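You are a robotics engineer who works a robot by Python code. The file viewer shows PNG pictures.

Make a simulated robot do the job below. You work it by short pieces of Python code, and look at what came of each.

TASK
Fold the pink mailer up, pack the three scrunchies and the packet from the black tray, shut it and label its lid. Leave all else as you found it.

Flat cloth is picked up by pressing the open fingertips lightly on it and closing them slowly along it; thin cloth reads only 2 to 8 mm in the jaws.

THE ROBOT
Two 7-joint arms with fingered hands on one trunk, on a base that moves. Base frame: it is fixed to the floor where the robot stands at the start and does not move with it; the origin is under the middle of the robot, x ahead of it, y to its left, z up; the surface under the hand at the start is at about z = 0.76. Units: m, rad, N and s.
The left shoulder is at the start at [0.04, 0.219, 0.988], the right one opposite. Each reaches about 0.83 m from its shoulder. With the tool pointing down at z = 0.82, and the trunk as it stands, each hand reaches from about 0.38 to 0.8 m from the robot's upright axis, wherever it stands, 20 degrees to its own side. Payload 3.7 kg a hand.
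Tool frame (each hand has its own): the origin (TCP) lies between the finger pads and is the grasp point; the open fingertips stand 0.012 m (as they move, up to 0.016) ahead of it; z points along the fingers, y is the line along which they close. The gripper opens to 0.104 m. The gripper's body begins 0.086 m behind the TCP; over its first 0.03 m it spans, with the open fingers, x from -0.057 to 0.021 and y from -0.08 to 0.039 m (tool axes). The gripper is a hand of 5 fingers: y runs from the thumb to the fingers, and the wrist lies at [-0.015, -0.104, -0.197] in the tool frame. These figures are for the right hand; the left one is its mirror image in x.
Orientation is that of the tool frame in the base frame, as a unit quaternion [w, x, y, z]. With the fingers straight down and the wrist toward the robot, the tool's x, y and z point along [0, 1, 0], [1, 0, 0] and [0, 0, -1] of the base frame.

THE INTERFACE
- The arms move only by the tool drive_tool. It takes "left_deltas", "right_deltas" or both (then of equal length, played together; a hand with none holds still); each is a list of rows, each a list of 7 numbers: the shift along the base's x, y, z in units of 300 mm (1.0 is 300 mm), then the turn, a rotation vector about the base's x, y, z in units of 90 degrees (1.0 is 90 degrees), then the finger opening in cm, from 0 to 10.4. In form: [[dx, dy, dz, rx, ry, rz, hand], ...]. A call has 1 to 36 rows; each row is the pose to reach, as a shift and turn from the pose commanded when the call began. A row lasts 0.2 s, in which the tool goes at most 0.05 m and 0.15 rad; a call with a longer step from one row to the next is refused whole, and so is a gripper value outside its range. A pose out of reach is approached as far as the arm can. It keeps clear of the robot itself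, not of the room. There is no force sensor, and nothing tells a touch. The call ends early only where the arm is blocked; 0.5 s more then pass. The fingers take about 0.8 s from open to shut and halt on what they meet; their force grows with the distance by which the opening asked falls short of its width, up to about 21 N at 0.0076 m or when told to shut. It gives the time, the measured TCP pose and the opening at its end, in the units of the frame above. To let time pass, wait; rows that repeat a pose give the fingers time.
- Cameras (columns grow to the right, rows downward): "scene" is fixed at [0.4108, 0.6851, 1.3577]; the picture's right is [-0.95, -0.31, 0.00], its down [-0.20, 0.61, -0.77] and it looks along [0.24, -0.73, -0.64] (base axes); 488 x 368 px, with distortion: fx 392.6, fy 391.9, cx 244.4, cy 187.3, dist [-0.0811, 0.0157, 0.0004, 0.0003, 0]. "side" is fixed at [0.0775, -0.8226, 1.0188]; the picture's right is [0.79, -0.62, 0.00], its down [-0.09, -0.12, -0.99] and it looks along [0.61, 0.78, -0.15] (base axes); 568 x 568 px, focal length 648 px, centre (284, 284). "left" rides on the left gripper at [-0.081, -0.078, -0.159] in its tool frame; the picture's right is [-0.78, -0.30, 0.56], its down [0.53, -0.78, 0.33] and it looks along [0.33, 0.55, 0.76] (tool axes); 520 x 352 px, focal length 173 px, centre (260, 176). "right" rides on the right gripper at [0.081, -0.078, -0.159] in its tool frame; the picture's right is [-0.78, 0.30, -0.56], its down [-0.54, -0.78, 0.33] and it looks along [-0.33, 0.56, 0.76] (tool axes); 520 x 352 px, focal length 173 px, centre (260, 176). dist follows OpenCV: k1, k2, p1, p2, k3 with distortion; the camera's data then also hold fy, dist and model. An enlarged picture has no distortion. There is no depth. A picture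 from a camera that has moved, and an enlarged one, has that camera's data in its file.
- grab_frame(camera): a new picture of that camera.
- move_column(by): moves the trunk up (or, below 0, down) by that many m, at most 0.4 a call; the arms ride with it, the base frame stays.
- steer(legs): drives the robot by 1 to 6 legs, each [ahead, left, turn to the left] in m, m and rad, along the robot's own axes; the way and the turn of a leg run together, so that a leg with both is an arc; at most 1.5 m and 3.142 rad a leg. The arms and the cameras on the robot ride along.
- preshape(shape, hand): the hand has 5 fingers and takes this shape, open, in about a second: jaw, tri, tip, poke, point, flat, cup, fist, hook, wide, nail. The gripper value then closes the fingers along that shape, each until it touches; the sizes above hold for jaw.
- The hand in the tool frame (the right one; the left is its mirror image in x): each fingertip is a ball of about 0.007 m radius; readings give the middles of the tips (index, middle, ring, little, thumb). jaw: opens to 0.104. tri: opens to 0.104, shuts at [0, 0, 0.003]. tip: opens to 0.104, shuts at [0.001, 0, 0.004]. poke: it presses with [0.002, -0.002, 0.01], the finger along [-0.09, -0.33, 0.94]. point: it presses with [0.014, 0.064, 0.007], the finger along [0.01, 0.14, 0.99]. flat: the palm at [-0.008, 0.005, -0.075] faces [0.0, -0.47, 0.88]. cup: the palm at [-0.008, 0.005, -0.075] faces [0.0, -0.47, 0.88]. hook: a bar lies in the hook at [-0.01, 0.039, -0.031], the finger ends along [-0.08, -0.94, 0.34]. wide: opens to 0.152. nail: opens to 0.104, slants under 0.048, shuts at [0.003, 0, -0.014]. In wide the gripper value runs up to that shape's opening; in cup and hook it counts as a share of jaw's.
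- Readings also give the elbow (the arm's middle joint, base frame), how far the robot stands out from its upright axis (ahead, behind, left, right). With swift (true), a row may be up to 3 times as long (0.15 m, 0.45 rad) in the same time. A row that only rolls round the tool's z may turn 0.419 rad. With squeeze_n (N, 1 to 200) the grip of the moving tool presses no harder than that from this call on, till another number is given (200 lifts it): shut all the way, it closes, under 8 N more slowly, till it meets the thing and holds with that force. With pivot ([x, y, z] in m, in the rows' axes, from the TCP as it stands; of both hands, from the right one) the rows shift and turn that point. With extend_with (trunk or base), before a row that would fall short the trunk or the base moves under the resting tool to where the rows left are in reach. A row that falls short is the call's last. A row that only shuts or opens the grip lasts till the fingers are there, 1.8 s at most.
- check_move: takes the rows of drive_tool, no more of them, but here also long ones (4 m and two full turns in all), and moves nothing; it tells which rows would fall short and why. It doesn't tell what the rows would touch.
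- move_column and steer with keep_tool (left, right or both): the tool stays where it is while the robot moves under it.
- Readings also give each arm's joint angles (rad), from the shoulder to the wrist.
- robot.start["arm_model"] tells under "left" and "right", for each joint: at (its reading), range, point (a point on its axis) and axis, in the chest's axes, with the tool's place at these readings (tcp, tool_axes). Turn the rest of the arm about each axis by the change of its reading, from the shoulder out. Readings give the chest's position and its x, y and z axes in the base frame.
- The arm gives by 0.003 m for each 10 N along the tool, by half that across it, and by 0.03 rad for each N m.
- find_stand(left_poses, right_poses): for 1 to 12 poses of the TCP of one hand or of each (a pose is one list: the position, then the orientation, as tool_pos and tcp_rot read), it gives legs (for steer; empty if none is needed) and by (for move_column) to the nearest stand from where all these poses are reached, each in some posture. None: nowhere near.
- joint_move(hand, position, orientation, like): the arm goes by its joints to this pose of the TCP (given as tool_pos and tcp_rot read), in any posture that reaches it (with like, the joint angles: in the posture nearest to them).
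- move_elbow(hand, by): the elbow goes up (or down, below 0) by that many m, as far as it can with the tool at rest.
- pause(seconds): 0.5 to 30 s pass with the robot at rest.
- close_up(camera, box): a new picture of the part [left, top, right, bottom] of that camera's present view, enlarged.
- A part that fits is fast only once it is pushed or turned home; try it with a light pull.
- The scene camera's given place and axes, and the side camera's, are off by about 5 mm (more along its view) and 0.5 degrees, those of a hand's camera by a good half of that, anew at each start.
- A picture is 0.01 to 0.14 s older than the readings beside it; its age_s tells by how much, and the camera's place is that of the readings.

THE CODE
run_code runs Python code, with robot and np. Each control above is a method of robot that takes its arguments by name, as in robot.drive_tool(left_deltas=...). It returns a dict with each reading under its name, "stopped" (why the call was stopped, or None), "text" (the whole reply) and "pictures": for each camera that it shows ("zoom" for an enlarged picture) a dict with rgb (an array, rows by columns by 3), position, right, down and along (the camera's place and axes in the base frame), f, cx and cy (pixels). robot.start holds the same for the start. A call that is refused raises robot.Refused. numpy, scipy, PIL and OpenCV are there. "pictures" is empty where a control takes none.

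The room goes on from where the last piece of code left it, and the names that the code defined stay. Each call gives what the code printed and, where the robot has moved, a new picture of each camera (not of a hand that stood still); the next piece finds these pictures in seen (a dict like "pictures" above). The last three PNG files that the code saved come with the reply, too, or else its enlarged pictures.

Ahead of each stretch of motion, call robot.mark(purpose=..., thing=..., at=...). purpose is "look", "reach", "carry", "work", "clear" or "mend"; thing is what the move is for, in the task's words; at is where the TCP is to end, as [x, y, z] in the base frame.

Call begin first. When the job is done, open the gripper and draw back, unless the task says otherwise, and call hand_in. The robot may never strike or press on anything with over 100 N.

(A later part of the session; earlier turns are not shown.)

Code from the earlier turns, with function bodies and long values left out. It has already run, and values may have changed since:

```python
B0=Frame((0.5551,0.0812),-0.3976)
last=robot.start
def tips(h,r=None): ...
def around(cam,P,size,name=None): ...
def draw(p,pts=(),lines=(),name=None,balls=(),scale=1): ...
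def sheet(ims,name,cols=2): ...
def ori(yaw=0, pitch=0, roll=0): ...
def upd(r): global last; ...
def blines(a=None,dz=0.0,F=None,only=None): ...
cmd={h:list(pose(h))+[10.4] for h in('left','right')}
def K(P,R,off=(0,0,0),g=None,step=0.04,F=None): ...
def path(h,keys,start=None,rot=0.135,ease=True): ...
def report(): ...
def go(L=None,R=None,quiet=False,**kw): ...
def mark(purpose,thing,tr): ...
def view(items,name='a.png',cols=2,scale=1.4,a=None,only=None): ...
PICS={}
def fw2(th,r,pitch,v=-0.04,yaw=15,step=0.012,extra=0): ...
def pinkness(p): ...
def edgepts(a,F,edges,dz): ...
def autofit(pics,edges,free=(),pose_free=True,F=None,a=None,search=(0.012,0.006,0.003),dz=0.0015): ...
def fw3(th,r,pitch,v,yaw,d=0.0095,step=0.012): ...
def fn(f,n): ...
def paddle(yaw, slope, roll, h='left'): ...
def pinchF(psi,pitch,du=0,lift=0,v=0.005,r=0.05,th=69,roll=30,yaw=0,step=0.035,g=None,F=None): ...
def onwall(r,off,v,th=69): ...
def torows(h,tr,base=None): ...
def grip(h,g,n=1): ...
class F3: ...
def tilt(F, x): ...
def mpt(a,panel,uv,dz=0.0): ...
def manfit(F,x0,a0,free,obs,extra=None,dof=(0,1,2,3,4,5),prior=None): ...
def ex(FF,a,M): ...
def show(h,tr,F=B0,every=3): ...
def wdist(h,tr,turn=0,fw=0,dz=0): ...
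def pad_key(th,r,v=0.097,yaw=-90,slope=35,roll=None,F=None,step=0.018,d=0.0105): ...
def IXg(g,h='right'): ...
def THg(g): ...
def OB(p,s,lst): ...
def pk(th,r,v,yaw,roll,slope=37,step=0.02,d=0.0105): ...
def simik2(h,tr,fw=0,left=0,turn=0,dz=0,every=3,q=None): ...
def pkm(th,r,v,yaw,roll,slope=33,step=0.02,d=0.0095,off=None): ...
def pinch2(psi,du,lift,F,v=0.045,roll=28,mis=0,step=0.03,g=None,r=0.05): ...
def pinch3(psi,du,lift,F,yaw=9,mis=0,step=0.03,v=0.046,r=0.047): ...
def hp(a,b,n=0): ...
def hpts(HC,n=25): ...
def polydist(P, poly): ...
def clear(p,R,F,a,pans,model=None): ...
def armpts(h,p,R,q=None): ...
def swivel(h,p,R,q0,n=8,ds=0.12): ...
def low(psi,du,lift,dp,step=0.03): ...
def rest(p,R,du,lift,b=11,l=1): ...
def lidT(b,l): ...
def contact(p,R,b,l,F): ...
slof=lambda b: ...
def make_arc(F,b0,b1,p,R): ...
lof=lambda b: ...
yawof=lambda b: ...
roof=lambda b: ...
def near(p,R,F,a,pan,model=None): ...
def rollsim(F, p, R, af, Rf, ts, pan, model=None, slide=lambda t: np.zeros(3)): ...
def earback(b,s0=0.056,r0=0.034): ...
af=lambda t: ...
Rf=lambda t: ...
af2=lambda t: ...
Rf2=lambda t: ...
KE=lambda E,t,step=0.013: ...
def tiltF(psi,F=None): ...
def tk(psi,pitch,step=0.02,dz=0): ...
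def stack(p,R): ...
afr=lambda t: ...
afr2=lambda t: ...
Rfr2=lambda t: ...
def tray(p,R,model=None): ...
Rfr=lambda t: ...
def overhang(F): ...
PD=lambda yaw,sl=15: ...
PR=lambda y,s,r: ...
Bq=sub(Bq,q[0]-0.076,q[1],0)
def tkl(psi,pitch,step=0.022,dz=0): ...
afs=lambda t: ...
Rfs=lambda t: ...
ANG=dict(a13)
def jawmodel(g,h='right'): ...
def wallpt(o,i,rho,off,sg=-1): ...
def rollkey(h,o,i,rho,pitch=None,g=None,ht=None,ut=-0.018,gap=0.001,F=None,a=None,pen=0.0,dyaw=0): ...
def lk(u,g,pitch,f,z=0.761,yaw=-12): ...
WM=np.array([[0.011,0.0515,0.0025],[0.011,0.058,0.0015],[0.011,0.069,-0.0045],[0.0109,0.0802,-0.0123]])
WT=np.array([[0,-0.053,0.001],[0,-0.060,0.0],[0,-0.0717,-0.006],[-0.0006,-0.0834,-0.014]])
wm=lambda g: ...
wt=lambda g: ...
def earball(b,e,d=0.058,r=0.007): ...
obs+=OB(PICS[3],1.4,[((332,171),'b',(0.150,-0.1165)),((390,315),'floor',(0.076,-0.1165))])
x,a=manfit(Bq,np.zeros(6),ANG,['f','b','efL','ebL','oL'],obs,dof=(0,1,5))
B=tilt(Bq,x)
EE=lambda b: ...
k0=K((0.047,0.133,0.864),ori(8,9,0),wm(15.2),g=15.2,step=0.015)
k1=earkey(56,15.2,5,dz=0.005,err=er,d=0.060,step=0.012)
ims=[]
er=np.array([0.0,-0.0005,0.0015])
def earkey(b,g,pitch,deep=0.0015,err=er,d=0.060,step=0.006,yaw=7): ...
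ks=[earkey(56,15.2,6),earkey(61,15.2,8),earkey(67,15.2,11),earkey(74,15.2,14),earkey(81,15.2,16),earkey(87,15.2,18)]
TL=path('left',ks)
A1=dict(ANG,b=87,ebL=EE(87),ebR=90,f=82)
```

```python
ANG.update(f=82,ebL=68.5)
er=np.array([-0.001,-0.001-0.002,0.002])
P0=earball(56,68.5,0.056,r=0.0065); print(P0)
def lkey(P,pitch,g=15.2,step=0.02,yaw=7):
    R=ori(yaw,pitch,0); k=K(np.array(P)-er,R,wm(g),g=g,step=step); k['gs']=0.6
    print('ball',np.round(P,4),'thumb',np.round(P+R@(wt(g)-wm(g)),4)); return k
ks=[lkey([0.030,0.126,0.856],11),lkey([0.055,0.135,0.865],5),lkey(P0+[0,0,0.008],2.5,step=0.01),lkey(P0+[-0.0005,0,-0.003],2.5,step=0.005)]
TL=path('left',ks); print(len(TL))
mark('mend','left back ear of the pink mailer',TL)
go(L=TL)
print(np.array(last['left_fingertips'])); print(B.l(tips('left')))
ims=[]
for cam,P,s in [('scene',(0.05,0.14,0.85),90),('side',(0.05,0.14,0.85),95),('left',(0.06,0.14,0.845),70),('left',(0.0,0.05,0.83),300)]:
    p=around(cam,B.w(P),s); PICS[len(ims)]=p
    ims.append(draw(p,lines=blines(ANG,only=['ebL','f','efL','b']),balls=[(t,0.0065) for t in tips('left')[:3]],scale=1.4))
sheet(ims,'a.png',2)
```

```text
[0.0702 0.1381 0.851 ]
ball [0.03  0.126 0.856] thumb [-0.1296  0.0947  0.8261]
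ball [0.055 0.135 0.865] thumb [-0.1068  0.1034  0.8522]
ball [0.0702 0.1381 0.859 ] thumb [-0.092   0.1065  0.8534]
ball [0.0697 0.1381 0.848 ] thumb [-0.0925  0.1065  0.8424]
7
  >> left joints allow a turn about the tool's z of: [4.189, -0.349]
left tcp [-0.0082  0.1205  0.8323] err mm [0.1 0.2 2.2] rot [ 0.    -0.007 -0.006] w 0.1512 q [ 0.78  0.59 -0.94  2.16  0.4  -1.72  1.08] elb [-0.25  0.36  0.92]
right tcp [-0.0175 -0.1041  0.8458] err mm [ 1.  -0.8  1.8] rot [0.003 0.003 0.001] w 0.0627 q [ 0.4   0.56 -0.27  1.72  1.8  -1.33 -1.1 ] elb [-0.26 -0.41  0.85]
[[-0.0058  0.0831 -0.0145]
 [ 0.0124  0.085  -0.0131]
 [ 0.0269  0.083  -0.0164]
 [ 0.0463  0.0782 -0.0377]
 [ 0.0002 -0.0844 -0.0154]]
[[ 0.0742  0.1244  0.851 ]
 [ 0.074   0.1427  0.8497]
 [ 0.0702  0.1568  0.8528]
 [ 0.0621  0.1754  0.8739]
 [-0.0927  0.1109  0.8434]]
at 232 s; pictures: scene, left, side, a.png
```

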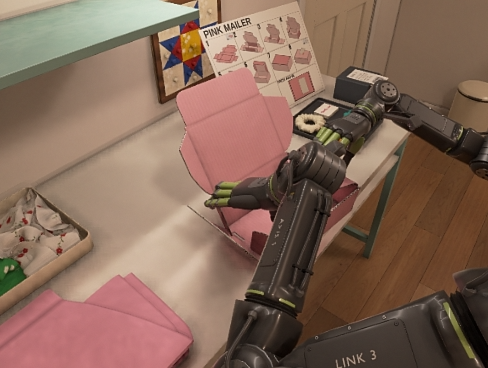

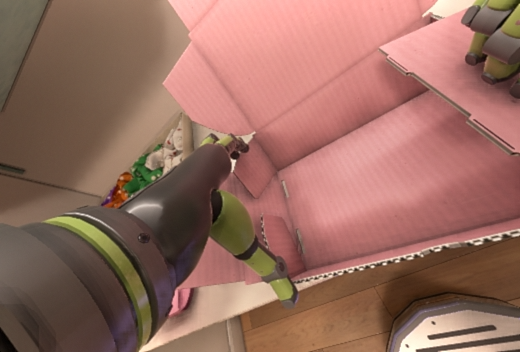

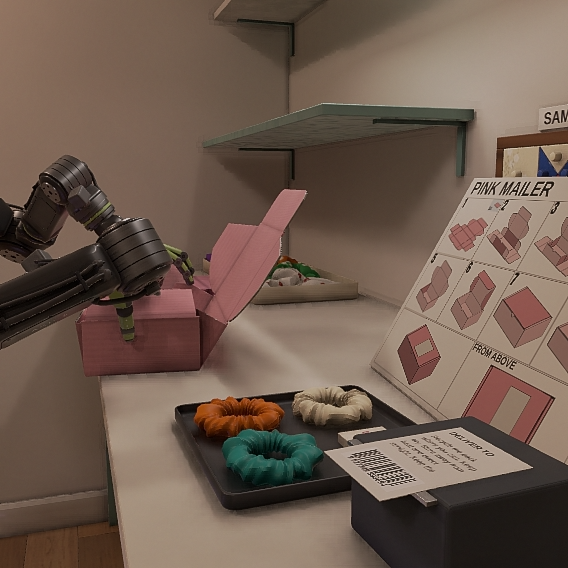

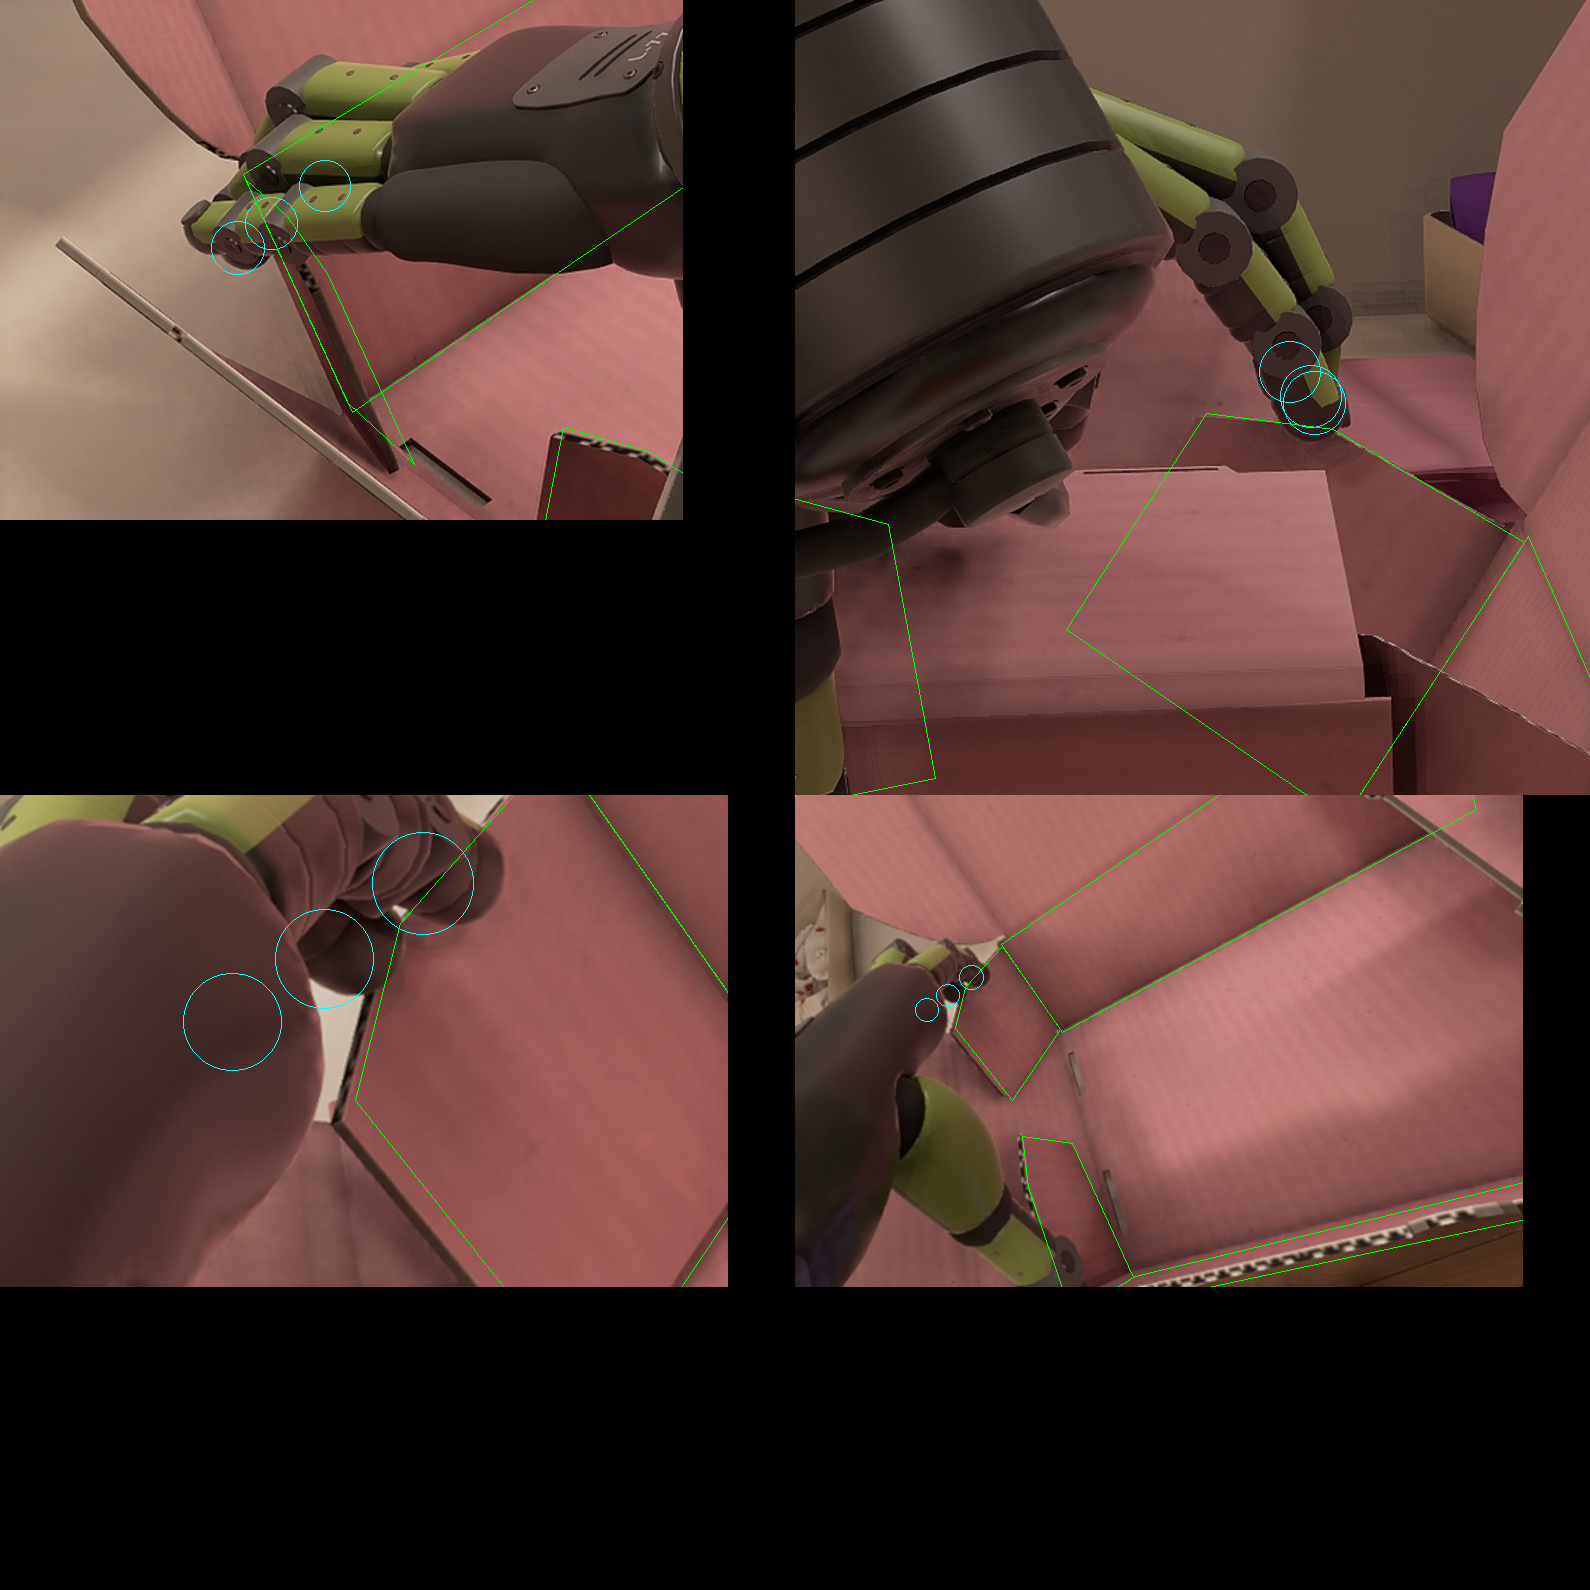

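```python
EE=lambda b:np.interp(b,[56,63,70,80,88,92],[65,70,74.8,81.6,87.2,88.5])
def earkey(b,pitch,deep=0.006,lead=0.003,lat=0.002,g=15.2,step=0.005,yaw=7,d=0.053):
    P=earball(b,EE(b),d,r=0.0065-deep); t=earball(b+1,EE(b),d)-earball(b,EE(b),d); t/=np.linalg.norm(t)
    P=P+t*lead+[0,lat,0]; R=ori(yaw,pitch,0)
    k=K(P,R,wm(g),g=g,step=step); k['gs']=0.6
    print(b,g,'ball',np.round(P,4),'thumb',np.round(P+R@(wt(g)-wm(g)),4)); return k
ks=[earkey(56.5,2.5,lat=0.0026,step=0.002),earkey(60,4),earkey(65,7),earkey(71,10)]
TL=path('left',ks); print(len(TL))
mark('work','back wall of the pink mailer, by its left ear',TL)
go(L=TL)
print(np.array(last['left_fingertips'])); print(B.l(tips('left')))
A1=dict(ANG,b=71,ebL=EE(71),ebR=95)
ims=[]
for cam,P,s in [('scene',(0.04,0.13,0.83),130),('side',(0.05,0.0,0.84),200),('left',(0.045,0.13,0.84),80),('left',(0.0,0.05,0.83),300)]:
    p=around(cam,B.w(P),s); PICS[len(ims)]=p
    ims.append(draw(p,lines=blines(A1,only=['ebL','f','efL','b','floor','l']),balls=[(t,0.0065) for t in tips('left')[:3]],scale=1.4))
sheet(ims,'a.png',2)
```

```text
56.5 15.2 ball [0.0697 0.1413 0.8441] thumb [-0.0925  0.1097  0.8385]
60 15.2 ball [0.0639 0.1386 0.844 ] thumb [-0.0981  0.107   0.8341]
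65 15.2 ball [0.0557 0.1355 0.8431] thumb [-0.1055  0.104   0.8246]
71 15.2 ball [0.0463 0.1318 0.8408] thumb [-0.1138  0.1005  0.8138]
7
  >> left joints allow a turn about the tool's z of: [4.538, -0.349]
left tcp [-0.0294  0.1119  0.8186] err mm [0.5 0.5 4.1] rot [ 0.002 -0.013 -0.01 ] w 0.1512 q [ 0.68  0.62 -1.03  2.28  0.16 -1.68  1.17] elb [-0.27  0.37  0.9 ]
right tcp [-0.0173 -0.1041  0.8458] err mm [ 1.2 -0.8  1.8] rot [ 0.     0.001 -0.004] w 0.0627 q [ 0.4   0.56 -0.27  1.72  1.8  -1.33 -1.1 ] elb [-0.26 -0.41  0.86]
[[-0.0058  0.0831 -0.0145]
 [ 0.0118  0.0822 -0.0129]
 [ 0.0269  0.083  -0.0164]
 [ 0.0463  0.0782 -0.0377]
 [-0.0003 -0.0842 -0.0162]]
[[ 0.0497  0.1149  0.8483]
 [ 0.0472  0.1324  0.8466]
 [ 0.0456  0.1474  0.8502]
 [ 0.0348  0.1657  0.8702]
 [-0.1145  0.102   0.8188]]
at 234 s; pictures: scene, left, side, a.png
```

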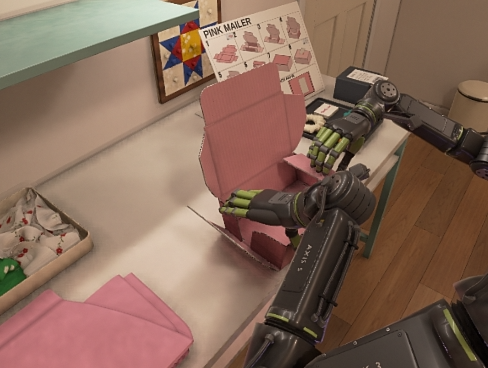

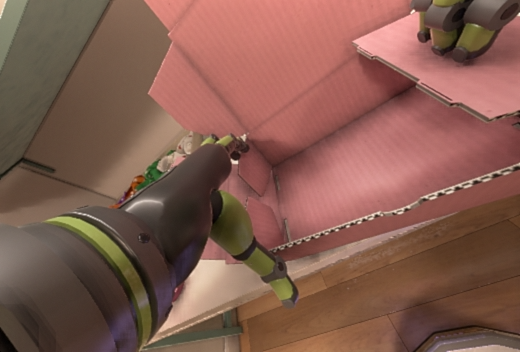

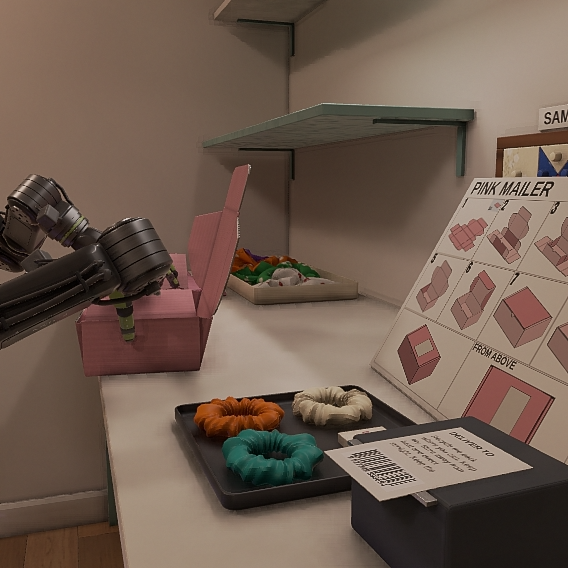

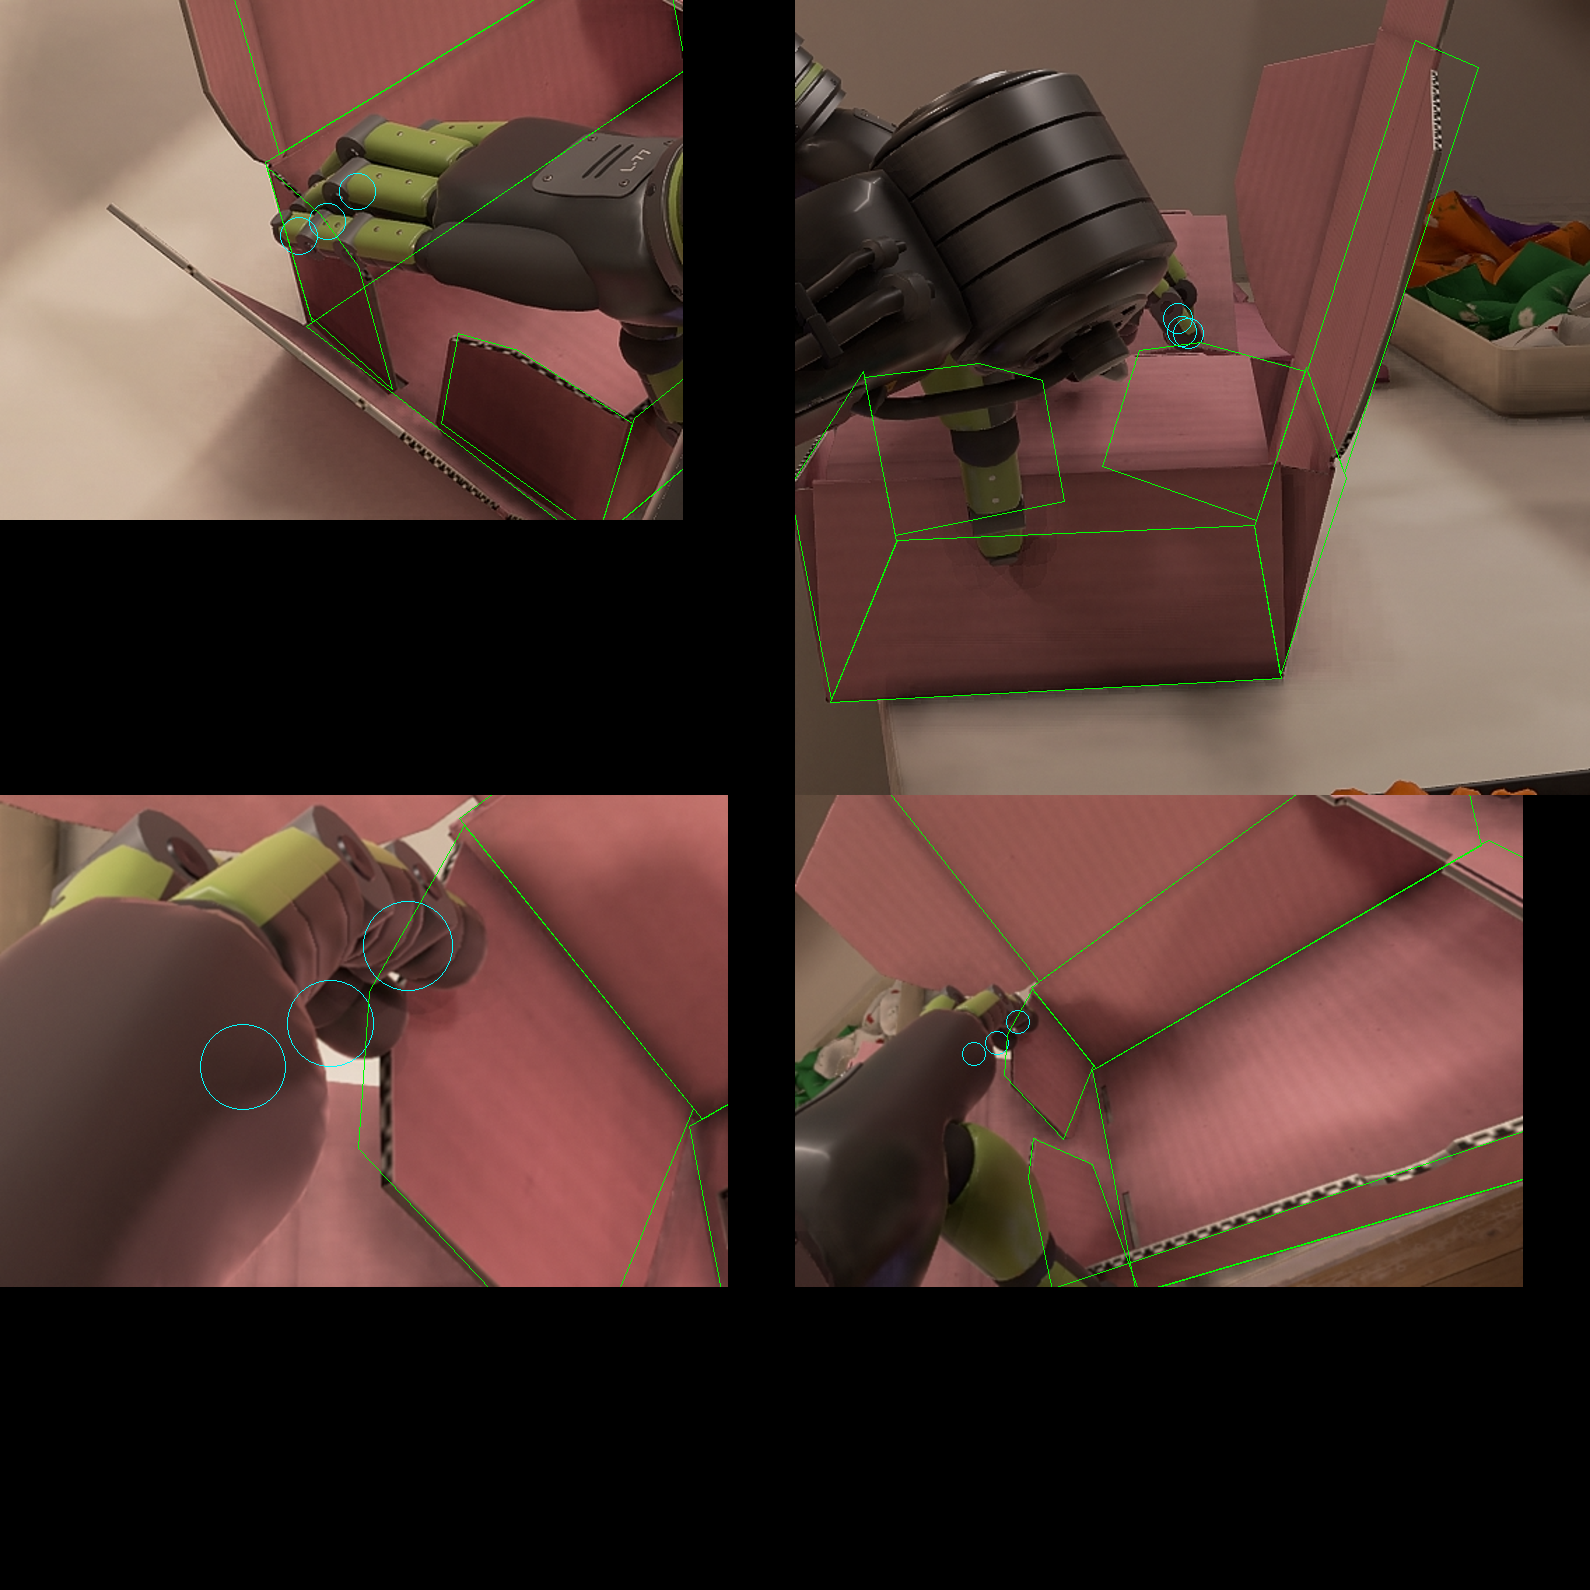

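```python
EE=lambda b:np.interp(b,[56,63,71,78,83,88],[65,70,75.5,82,86.5,88])
ks=[earkey(77,13,d=0.0525),earkey(83,15,d=0.052)]
TL=path('left',ks); print(len(TL))
mark('work','back wall of the pink mailer, by its left ear',TL)
go(L=TL)
print(np.array(last['left_fingertips'])); print(B.l(tips('left')))
A1=dict(ANG,b=87,ebL=87,ebR=90,f=79)
ims=[]
for cam,P,s in [('scene',(0.02,0.13,0.82),130),('side',(0.01,0.0,0.84),230),('left',(0.025,0.12,0.83),90),('left',(0.0,-0.03,0.83),330)]:
    p=around(cam,B.w(P),s); PICS[len(ims)]=p
    ims.append(draw(p,lines=blines(A1,only=['ebL','f','efL','b','floor','l','ebR','efR']),balls=[(t,0.0065) for t in tips('left')[:3]],scale=1.4))
sheet(ims,'a.png',2)
```

```text
77 15.2 ball [0.0377 0.1267 0.8376] thumb [-0.1207  0.0955  0.8021]
83 15.2 ball [0.0299 0.1217 0.8335] thumb [-0.1272  0.0907  0.7923]
5
  >> left joints allow a turn about the tool's z of: [4.887, -0.873]
left tcp [-0.0454  0.1004  0.8035] err mm [-1.7 -1.2  3.1] rot [ 0.003 -0.01  -0.003] w 0.1512 q [ 0.61  0.62 -1.12  2.32 -0.04 -1.66  1.22] elb [-0.29  0.37  0.89]
right tcp [-0.0178 -0.1041  0.8458] err mm [ 0.8 -0.8  1.8] rot [-0.     0.001 -0.002] w 0.0627 q [ 0.4   0.56 -0.28  1.72  1.8  -1.33 -1.1 ] elb [-0.26 -0.41  0.86]
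[[-0.0058  0.0831 -0.0145]
 [ 0.011   0.0828 -0.0127]
 [ 0.0269  0.083  -0.0164]
 [ 0.0463  0.0782 -0.0377]
 [-0.0003 -0.0842 -0.0162]]
[[ 0.0309  0.1036  0.8398]
 [ 0.0291  0.1203  0.838 ]
 [ 0.0265  0.136   0.8417]
 [ 0.0139  0.154   0.8609]
 [-0.1302  0.0899  0.7965]]
at 236 s; pictures: scene, left, side, a.png
```

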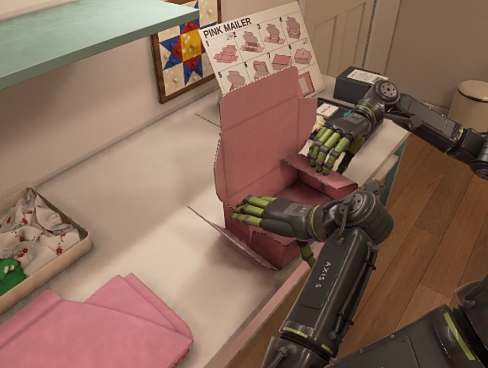

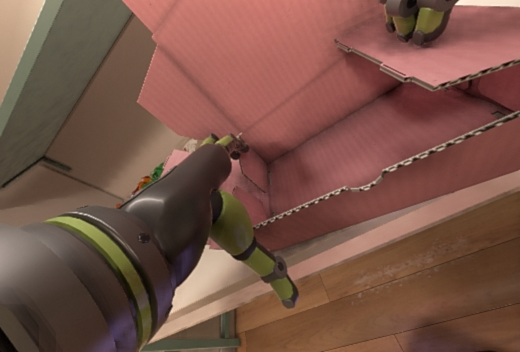

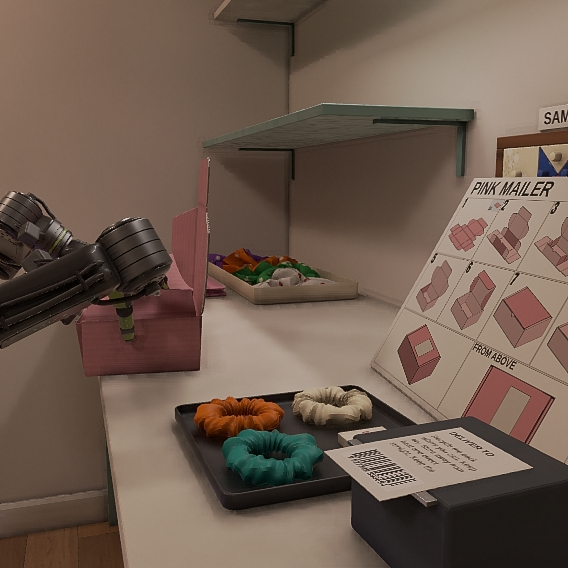

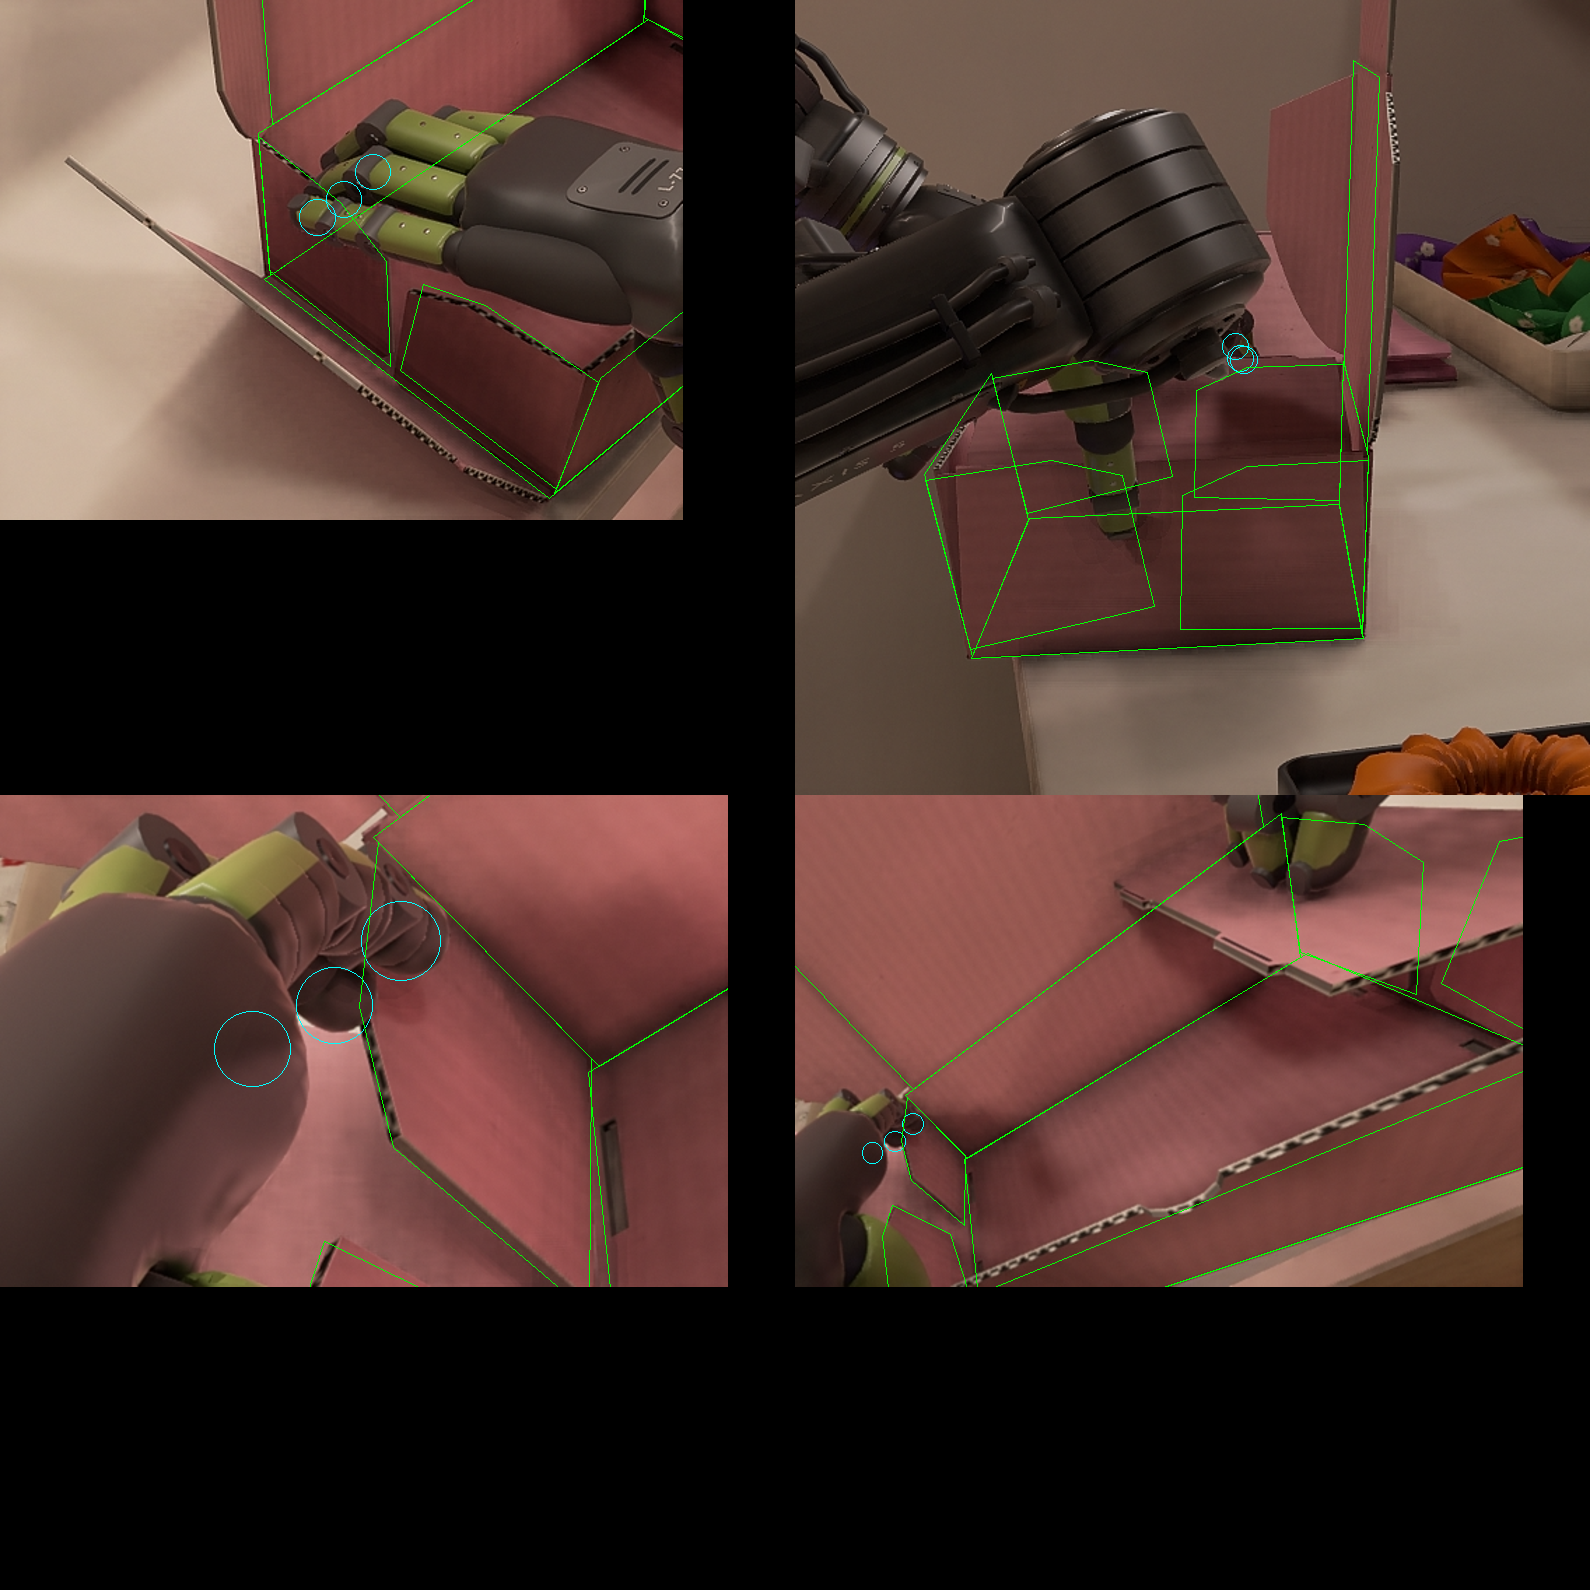

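```python
ANG.update(b=86,ebL=87,ebR=90,f=81,l=-1)
Pb=B.l(cmd['left'][0]+cmd['left'][1]@wm(15.2)); print(Pb)
def ck(g,dP=(0,0,0),pitch=15,gs=0.4):
    R=ori(7,pitch,0); P=Pb+np.array(dP); k=K(P,R,wm(g),g=g,step=0.006); k['gs']=gs
    print(g,'thumb',np.round(P+[-0.001,-0.001,0.004]+R@(wt(g)-wm(g)),4)); return k
TL=path('left',[ck(12.8,(0,-0.0005,0))],ease=False); print(len(TL))
mark('work','front wall of the pink mailer',TL)
go(L=TL)
print(np.array(last['left_fingertips'])); print(B.l(tips('left')))
ims=[]
for cam,P,s in [('scene',(0.0,0.13,0.82),130),('side',(0.01,0.0,0.84),230),('left',(0.025,0.12,0.83),90),('left',(0.0,-0.03,0.83),330)]:
    p=around(cam,B.w(P),s); PICS[len(ims)]=p
    ims.append(draw(p,lines=blines(ANG,only=['ebL','f','efL','b','floor','l','ebR','efR']),balls=[(t,0.0065) for t in tips('left')],scale=1.4))
sheet(ims,'a.png',2)
```

```text
[0.0299 0.1217 0.8335]
12.8 thumb [-0.1027  0.093   0.8006]
6
  >> left joints allow a turn about the tool's z of: [4.712, -0.873]
left tcp [-0.0352  0.1021  0.8134] err mm [-0.1  0.   2. ] rot [ 0.001 -0.002 -0.004] w 0.13 q [ 0.65  0.61 -1.1   2.31  0.01 -1.68  1.21] elb [-0.28  0.37  0.89]
right tcp [-0.0175 -0.1042  0.8455] err mm [ 1.1 -1.   1.5] rot [-0.     0.001 -0.002] w 0.0633 q [ 0.4   0.56 -0.28  1.72  1.8  -1.33 -1.1 ] elb [-0.26 -0.41  0.86]
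[[-0.0055  0.0652 -0.0016]
 [ 0.0114  0.0722 -0.0054]
 [ 0.0264  0.072  -0.0079]
 [ 0.0426  0.0676 -0.0274]
 [ 0.0002 -0.0613 -0.0019]]
[[ 0.0275  0.104   0.8319]
 [ 0.0313  0.1215  0.8374]
 [ 0.0286  0.1363  0.8398]
 [ 0.0175  0.1513  0.8575]
 [-0.0945  0.0953  0.7993]]
at 238 s; pictures: scene, left, side, a.png
```

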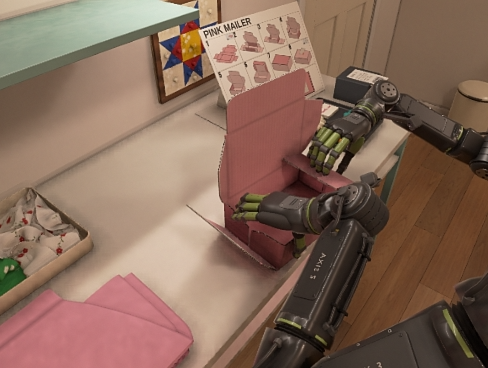

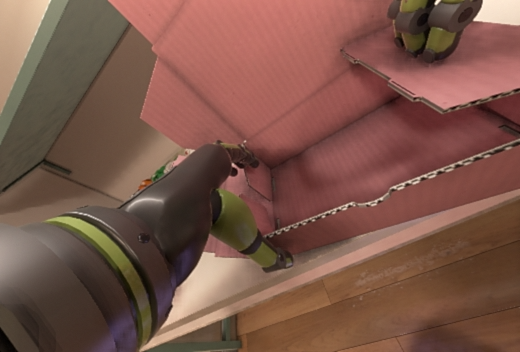

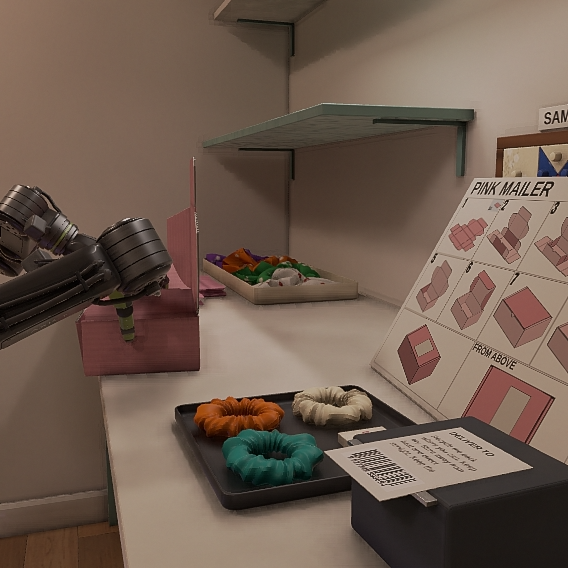

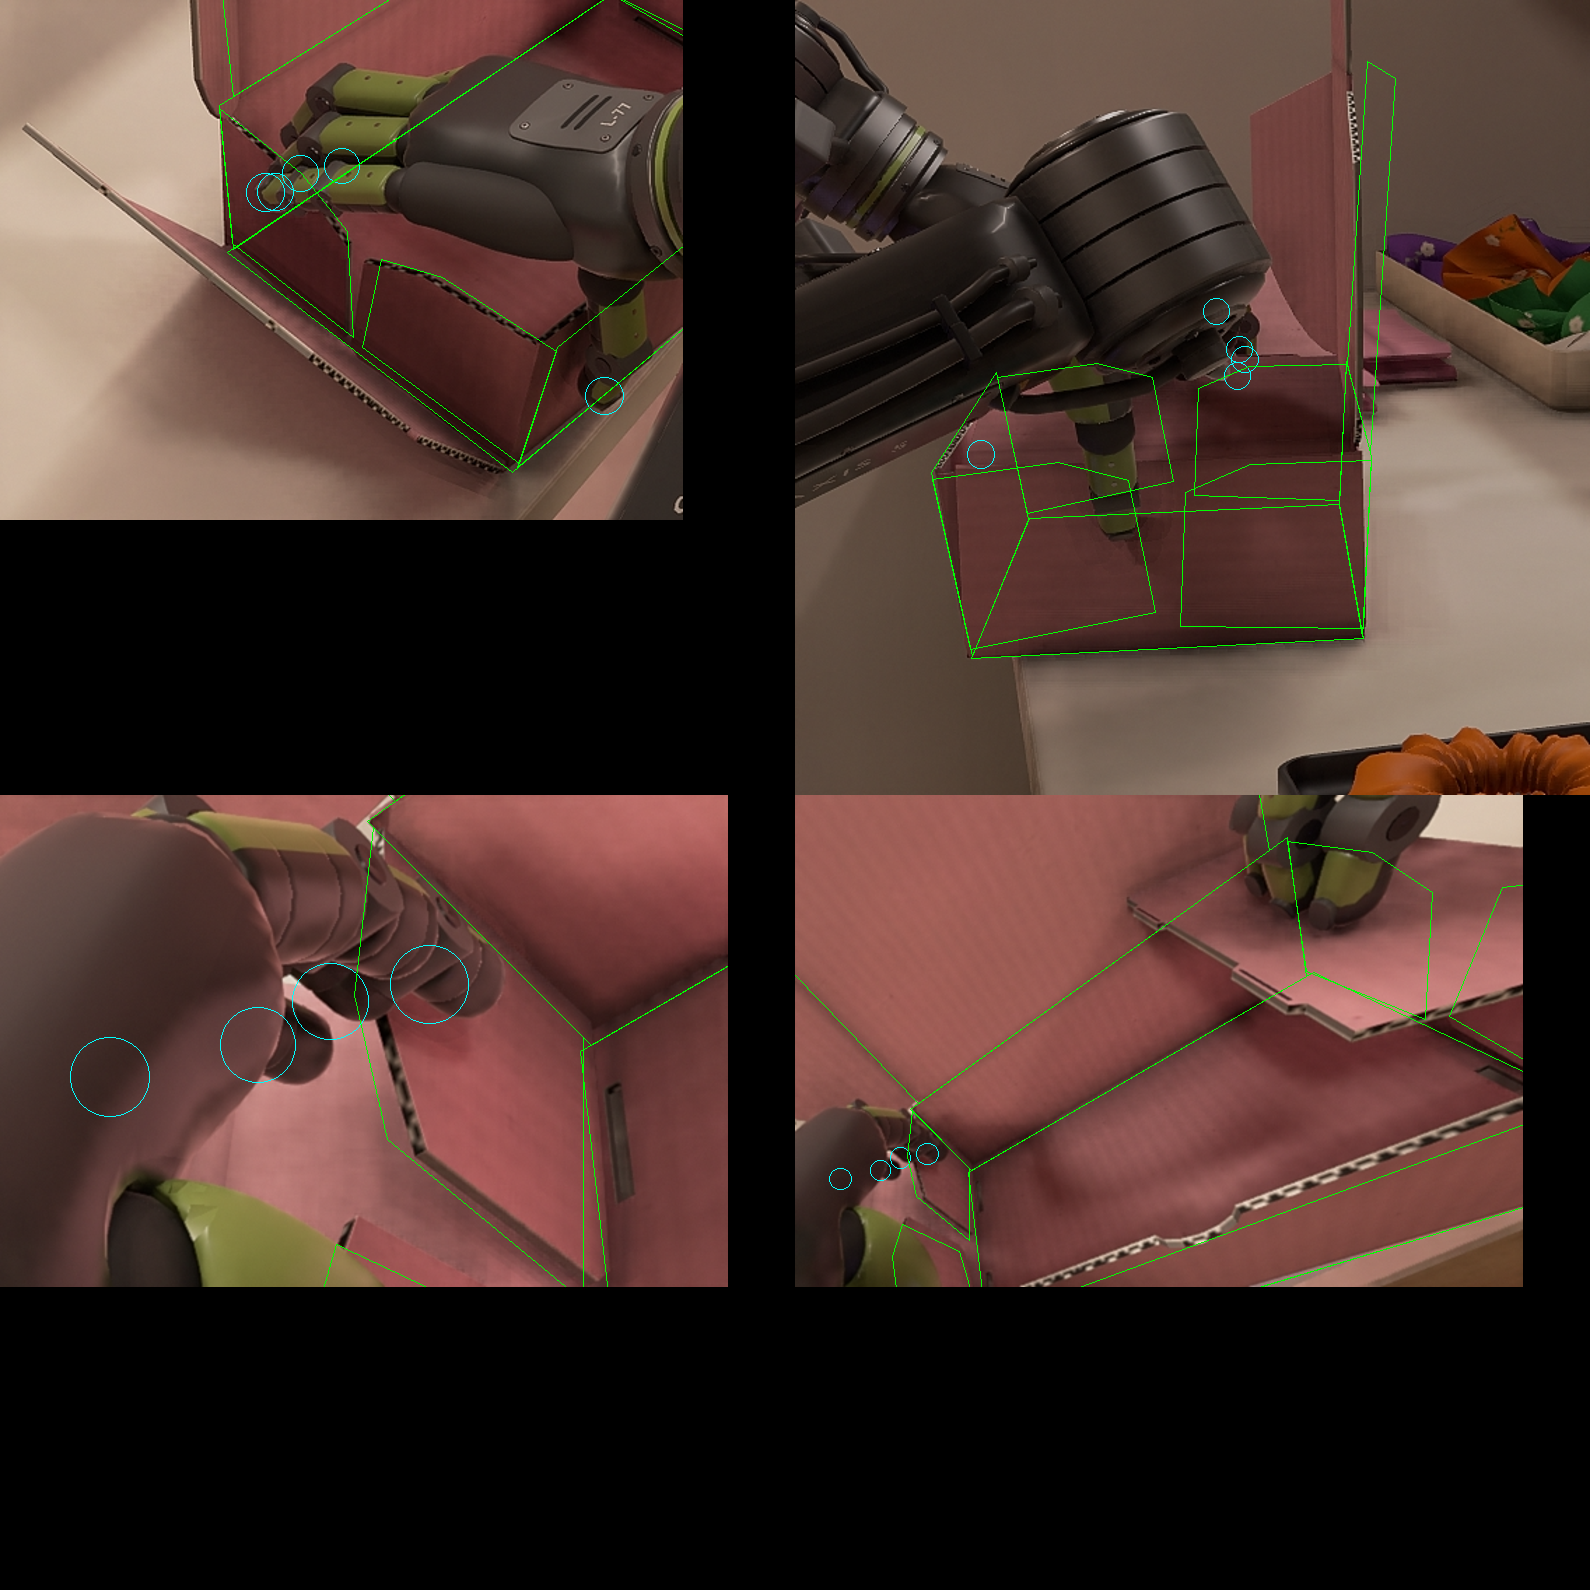

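```python
upd(robot.pause(seconds=0.5)); report(); print(np.array(last['left_fingertips'])); print(B.l(tips('left')))
ANG.update(b=90,ebL=89,f=84,l=0)
view([('scene',(0.0,0.125,0.80),130),('side',(0.0,-0.12,0.80),170),('left',(-0.03,0.1,0.80),170),('right',(0.0,-0.12,0.81),250)],a=ANG)
```

```text
left tcp [-0.0351  0.1014  0.8152] err mm [ 0.  -0.7  3.8] rot [ 0.002 -0.009 -0.006] w 0.1301 q [ 0.65  0.61 -1.11  2.31  0.   -1.68  1.22] elb [-0.28  0.37  0.89]
right tcp [-0.0175 -0.1043  0.8459] err mm [ 1.  -1.1  1.9] rot [ 0.002  0.001 -0.002] w 0.0625 q [ 0.4   0.56 -0.27  1.72  1.8  -1.33 -1.1 ] elb [-0.26 -0.41  0.86]
[[-0.0051  0.0694 -0.005 ]
 [ 0.0112  0.0724 -0.0035]
 [ 0.0268  0.0714 -0.0062]
 [ 0.0446  0.0675 -0.0271]
 [ 0.0029 -0.0699 -0.0046]]
[[ 0.0306  0.104   0.8386]
 [ 0.032   0.1205  0.838 ]
 [ 0.0285  0.1358  0.8403]
 [ 0.0171  0.1524  0.8594]
 [-0.1035  0.0964  0.8009]]
at 238 s; pictures: scene, left, side, a.png
```

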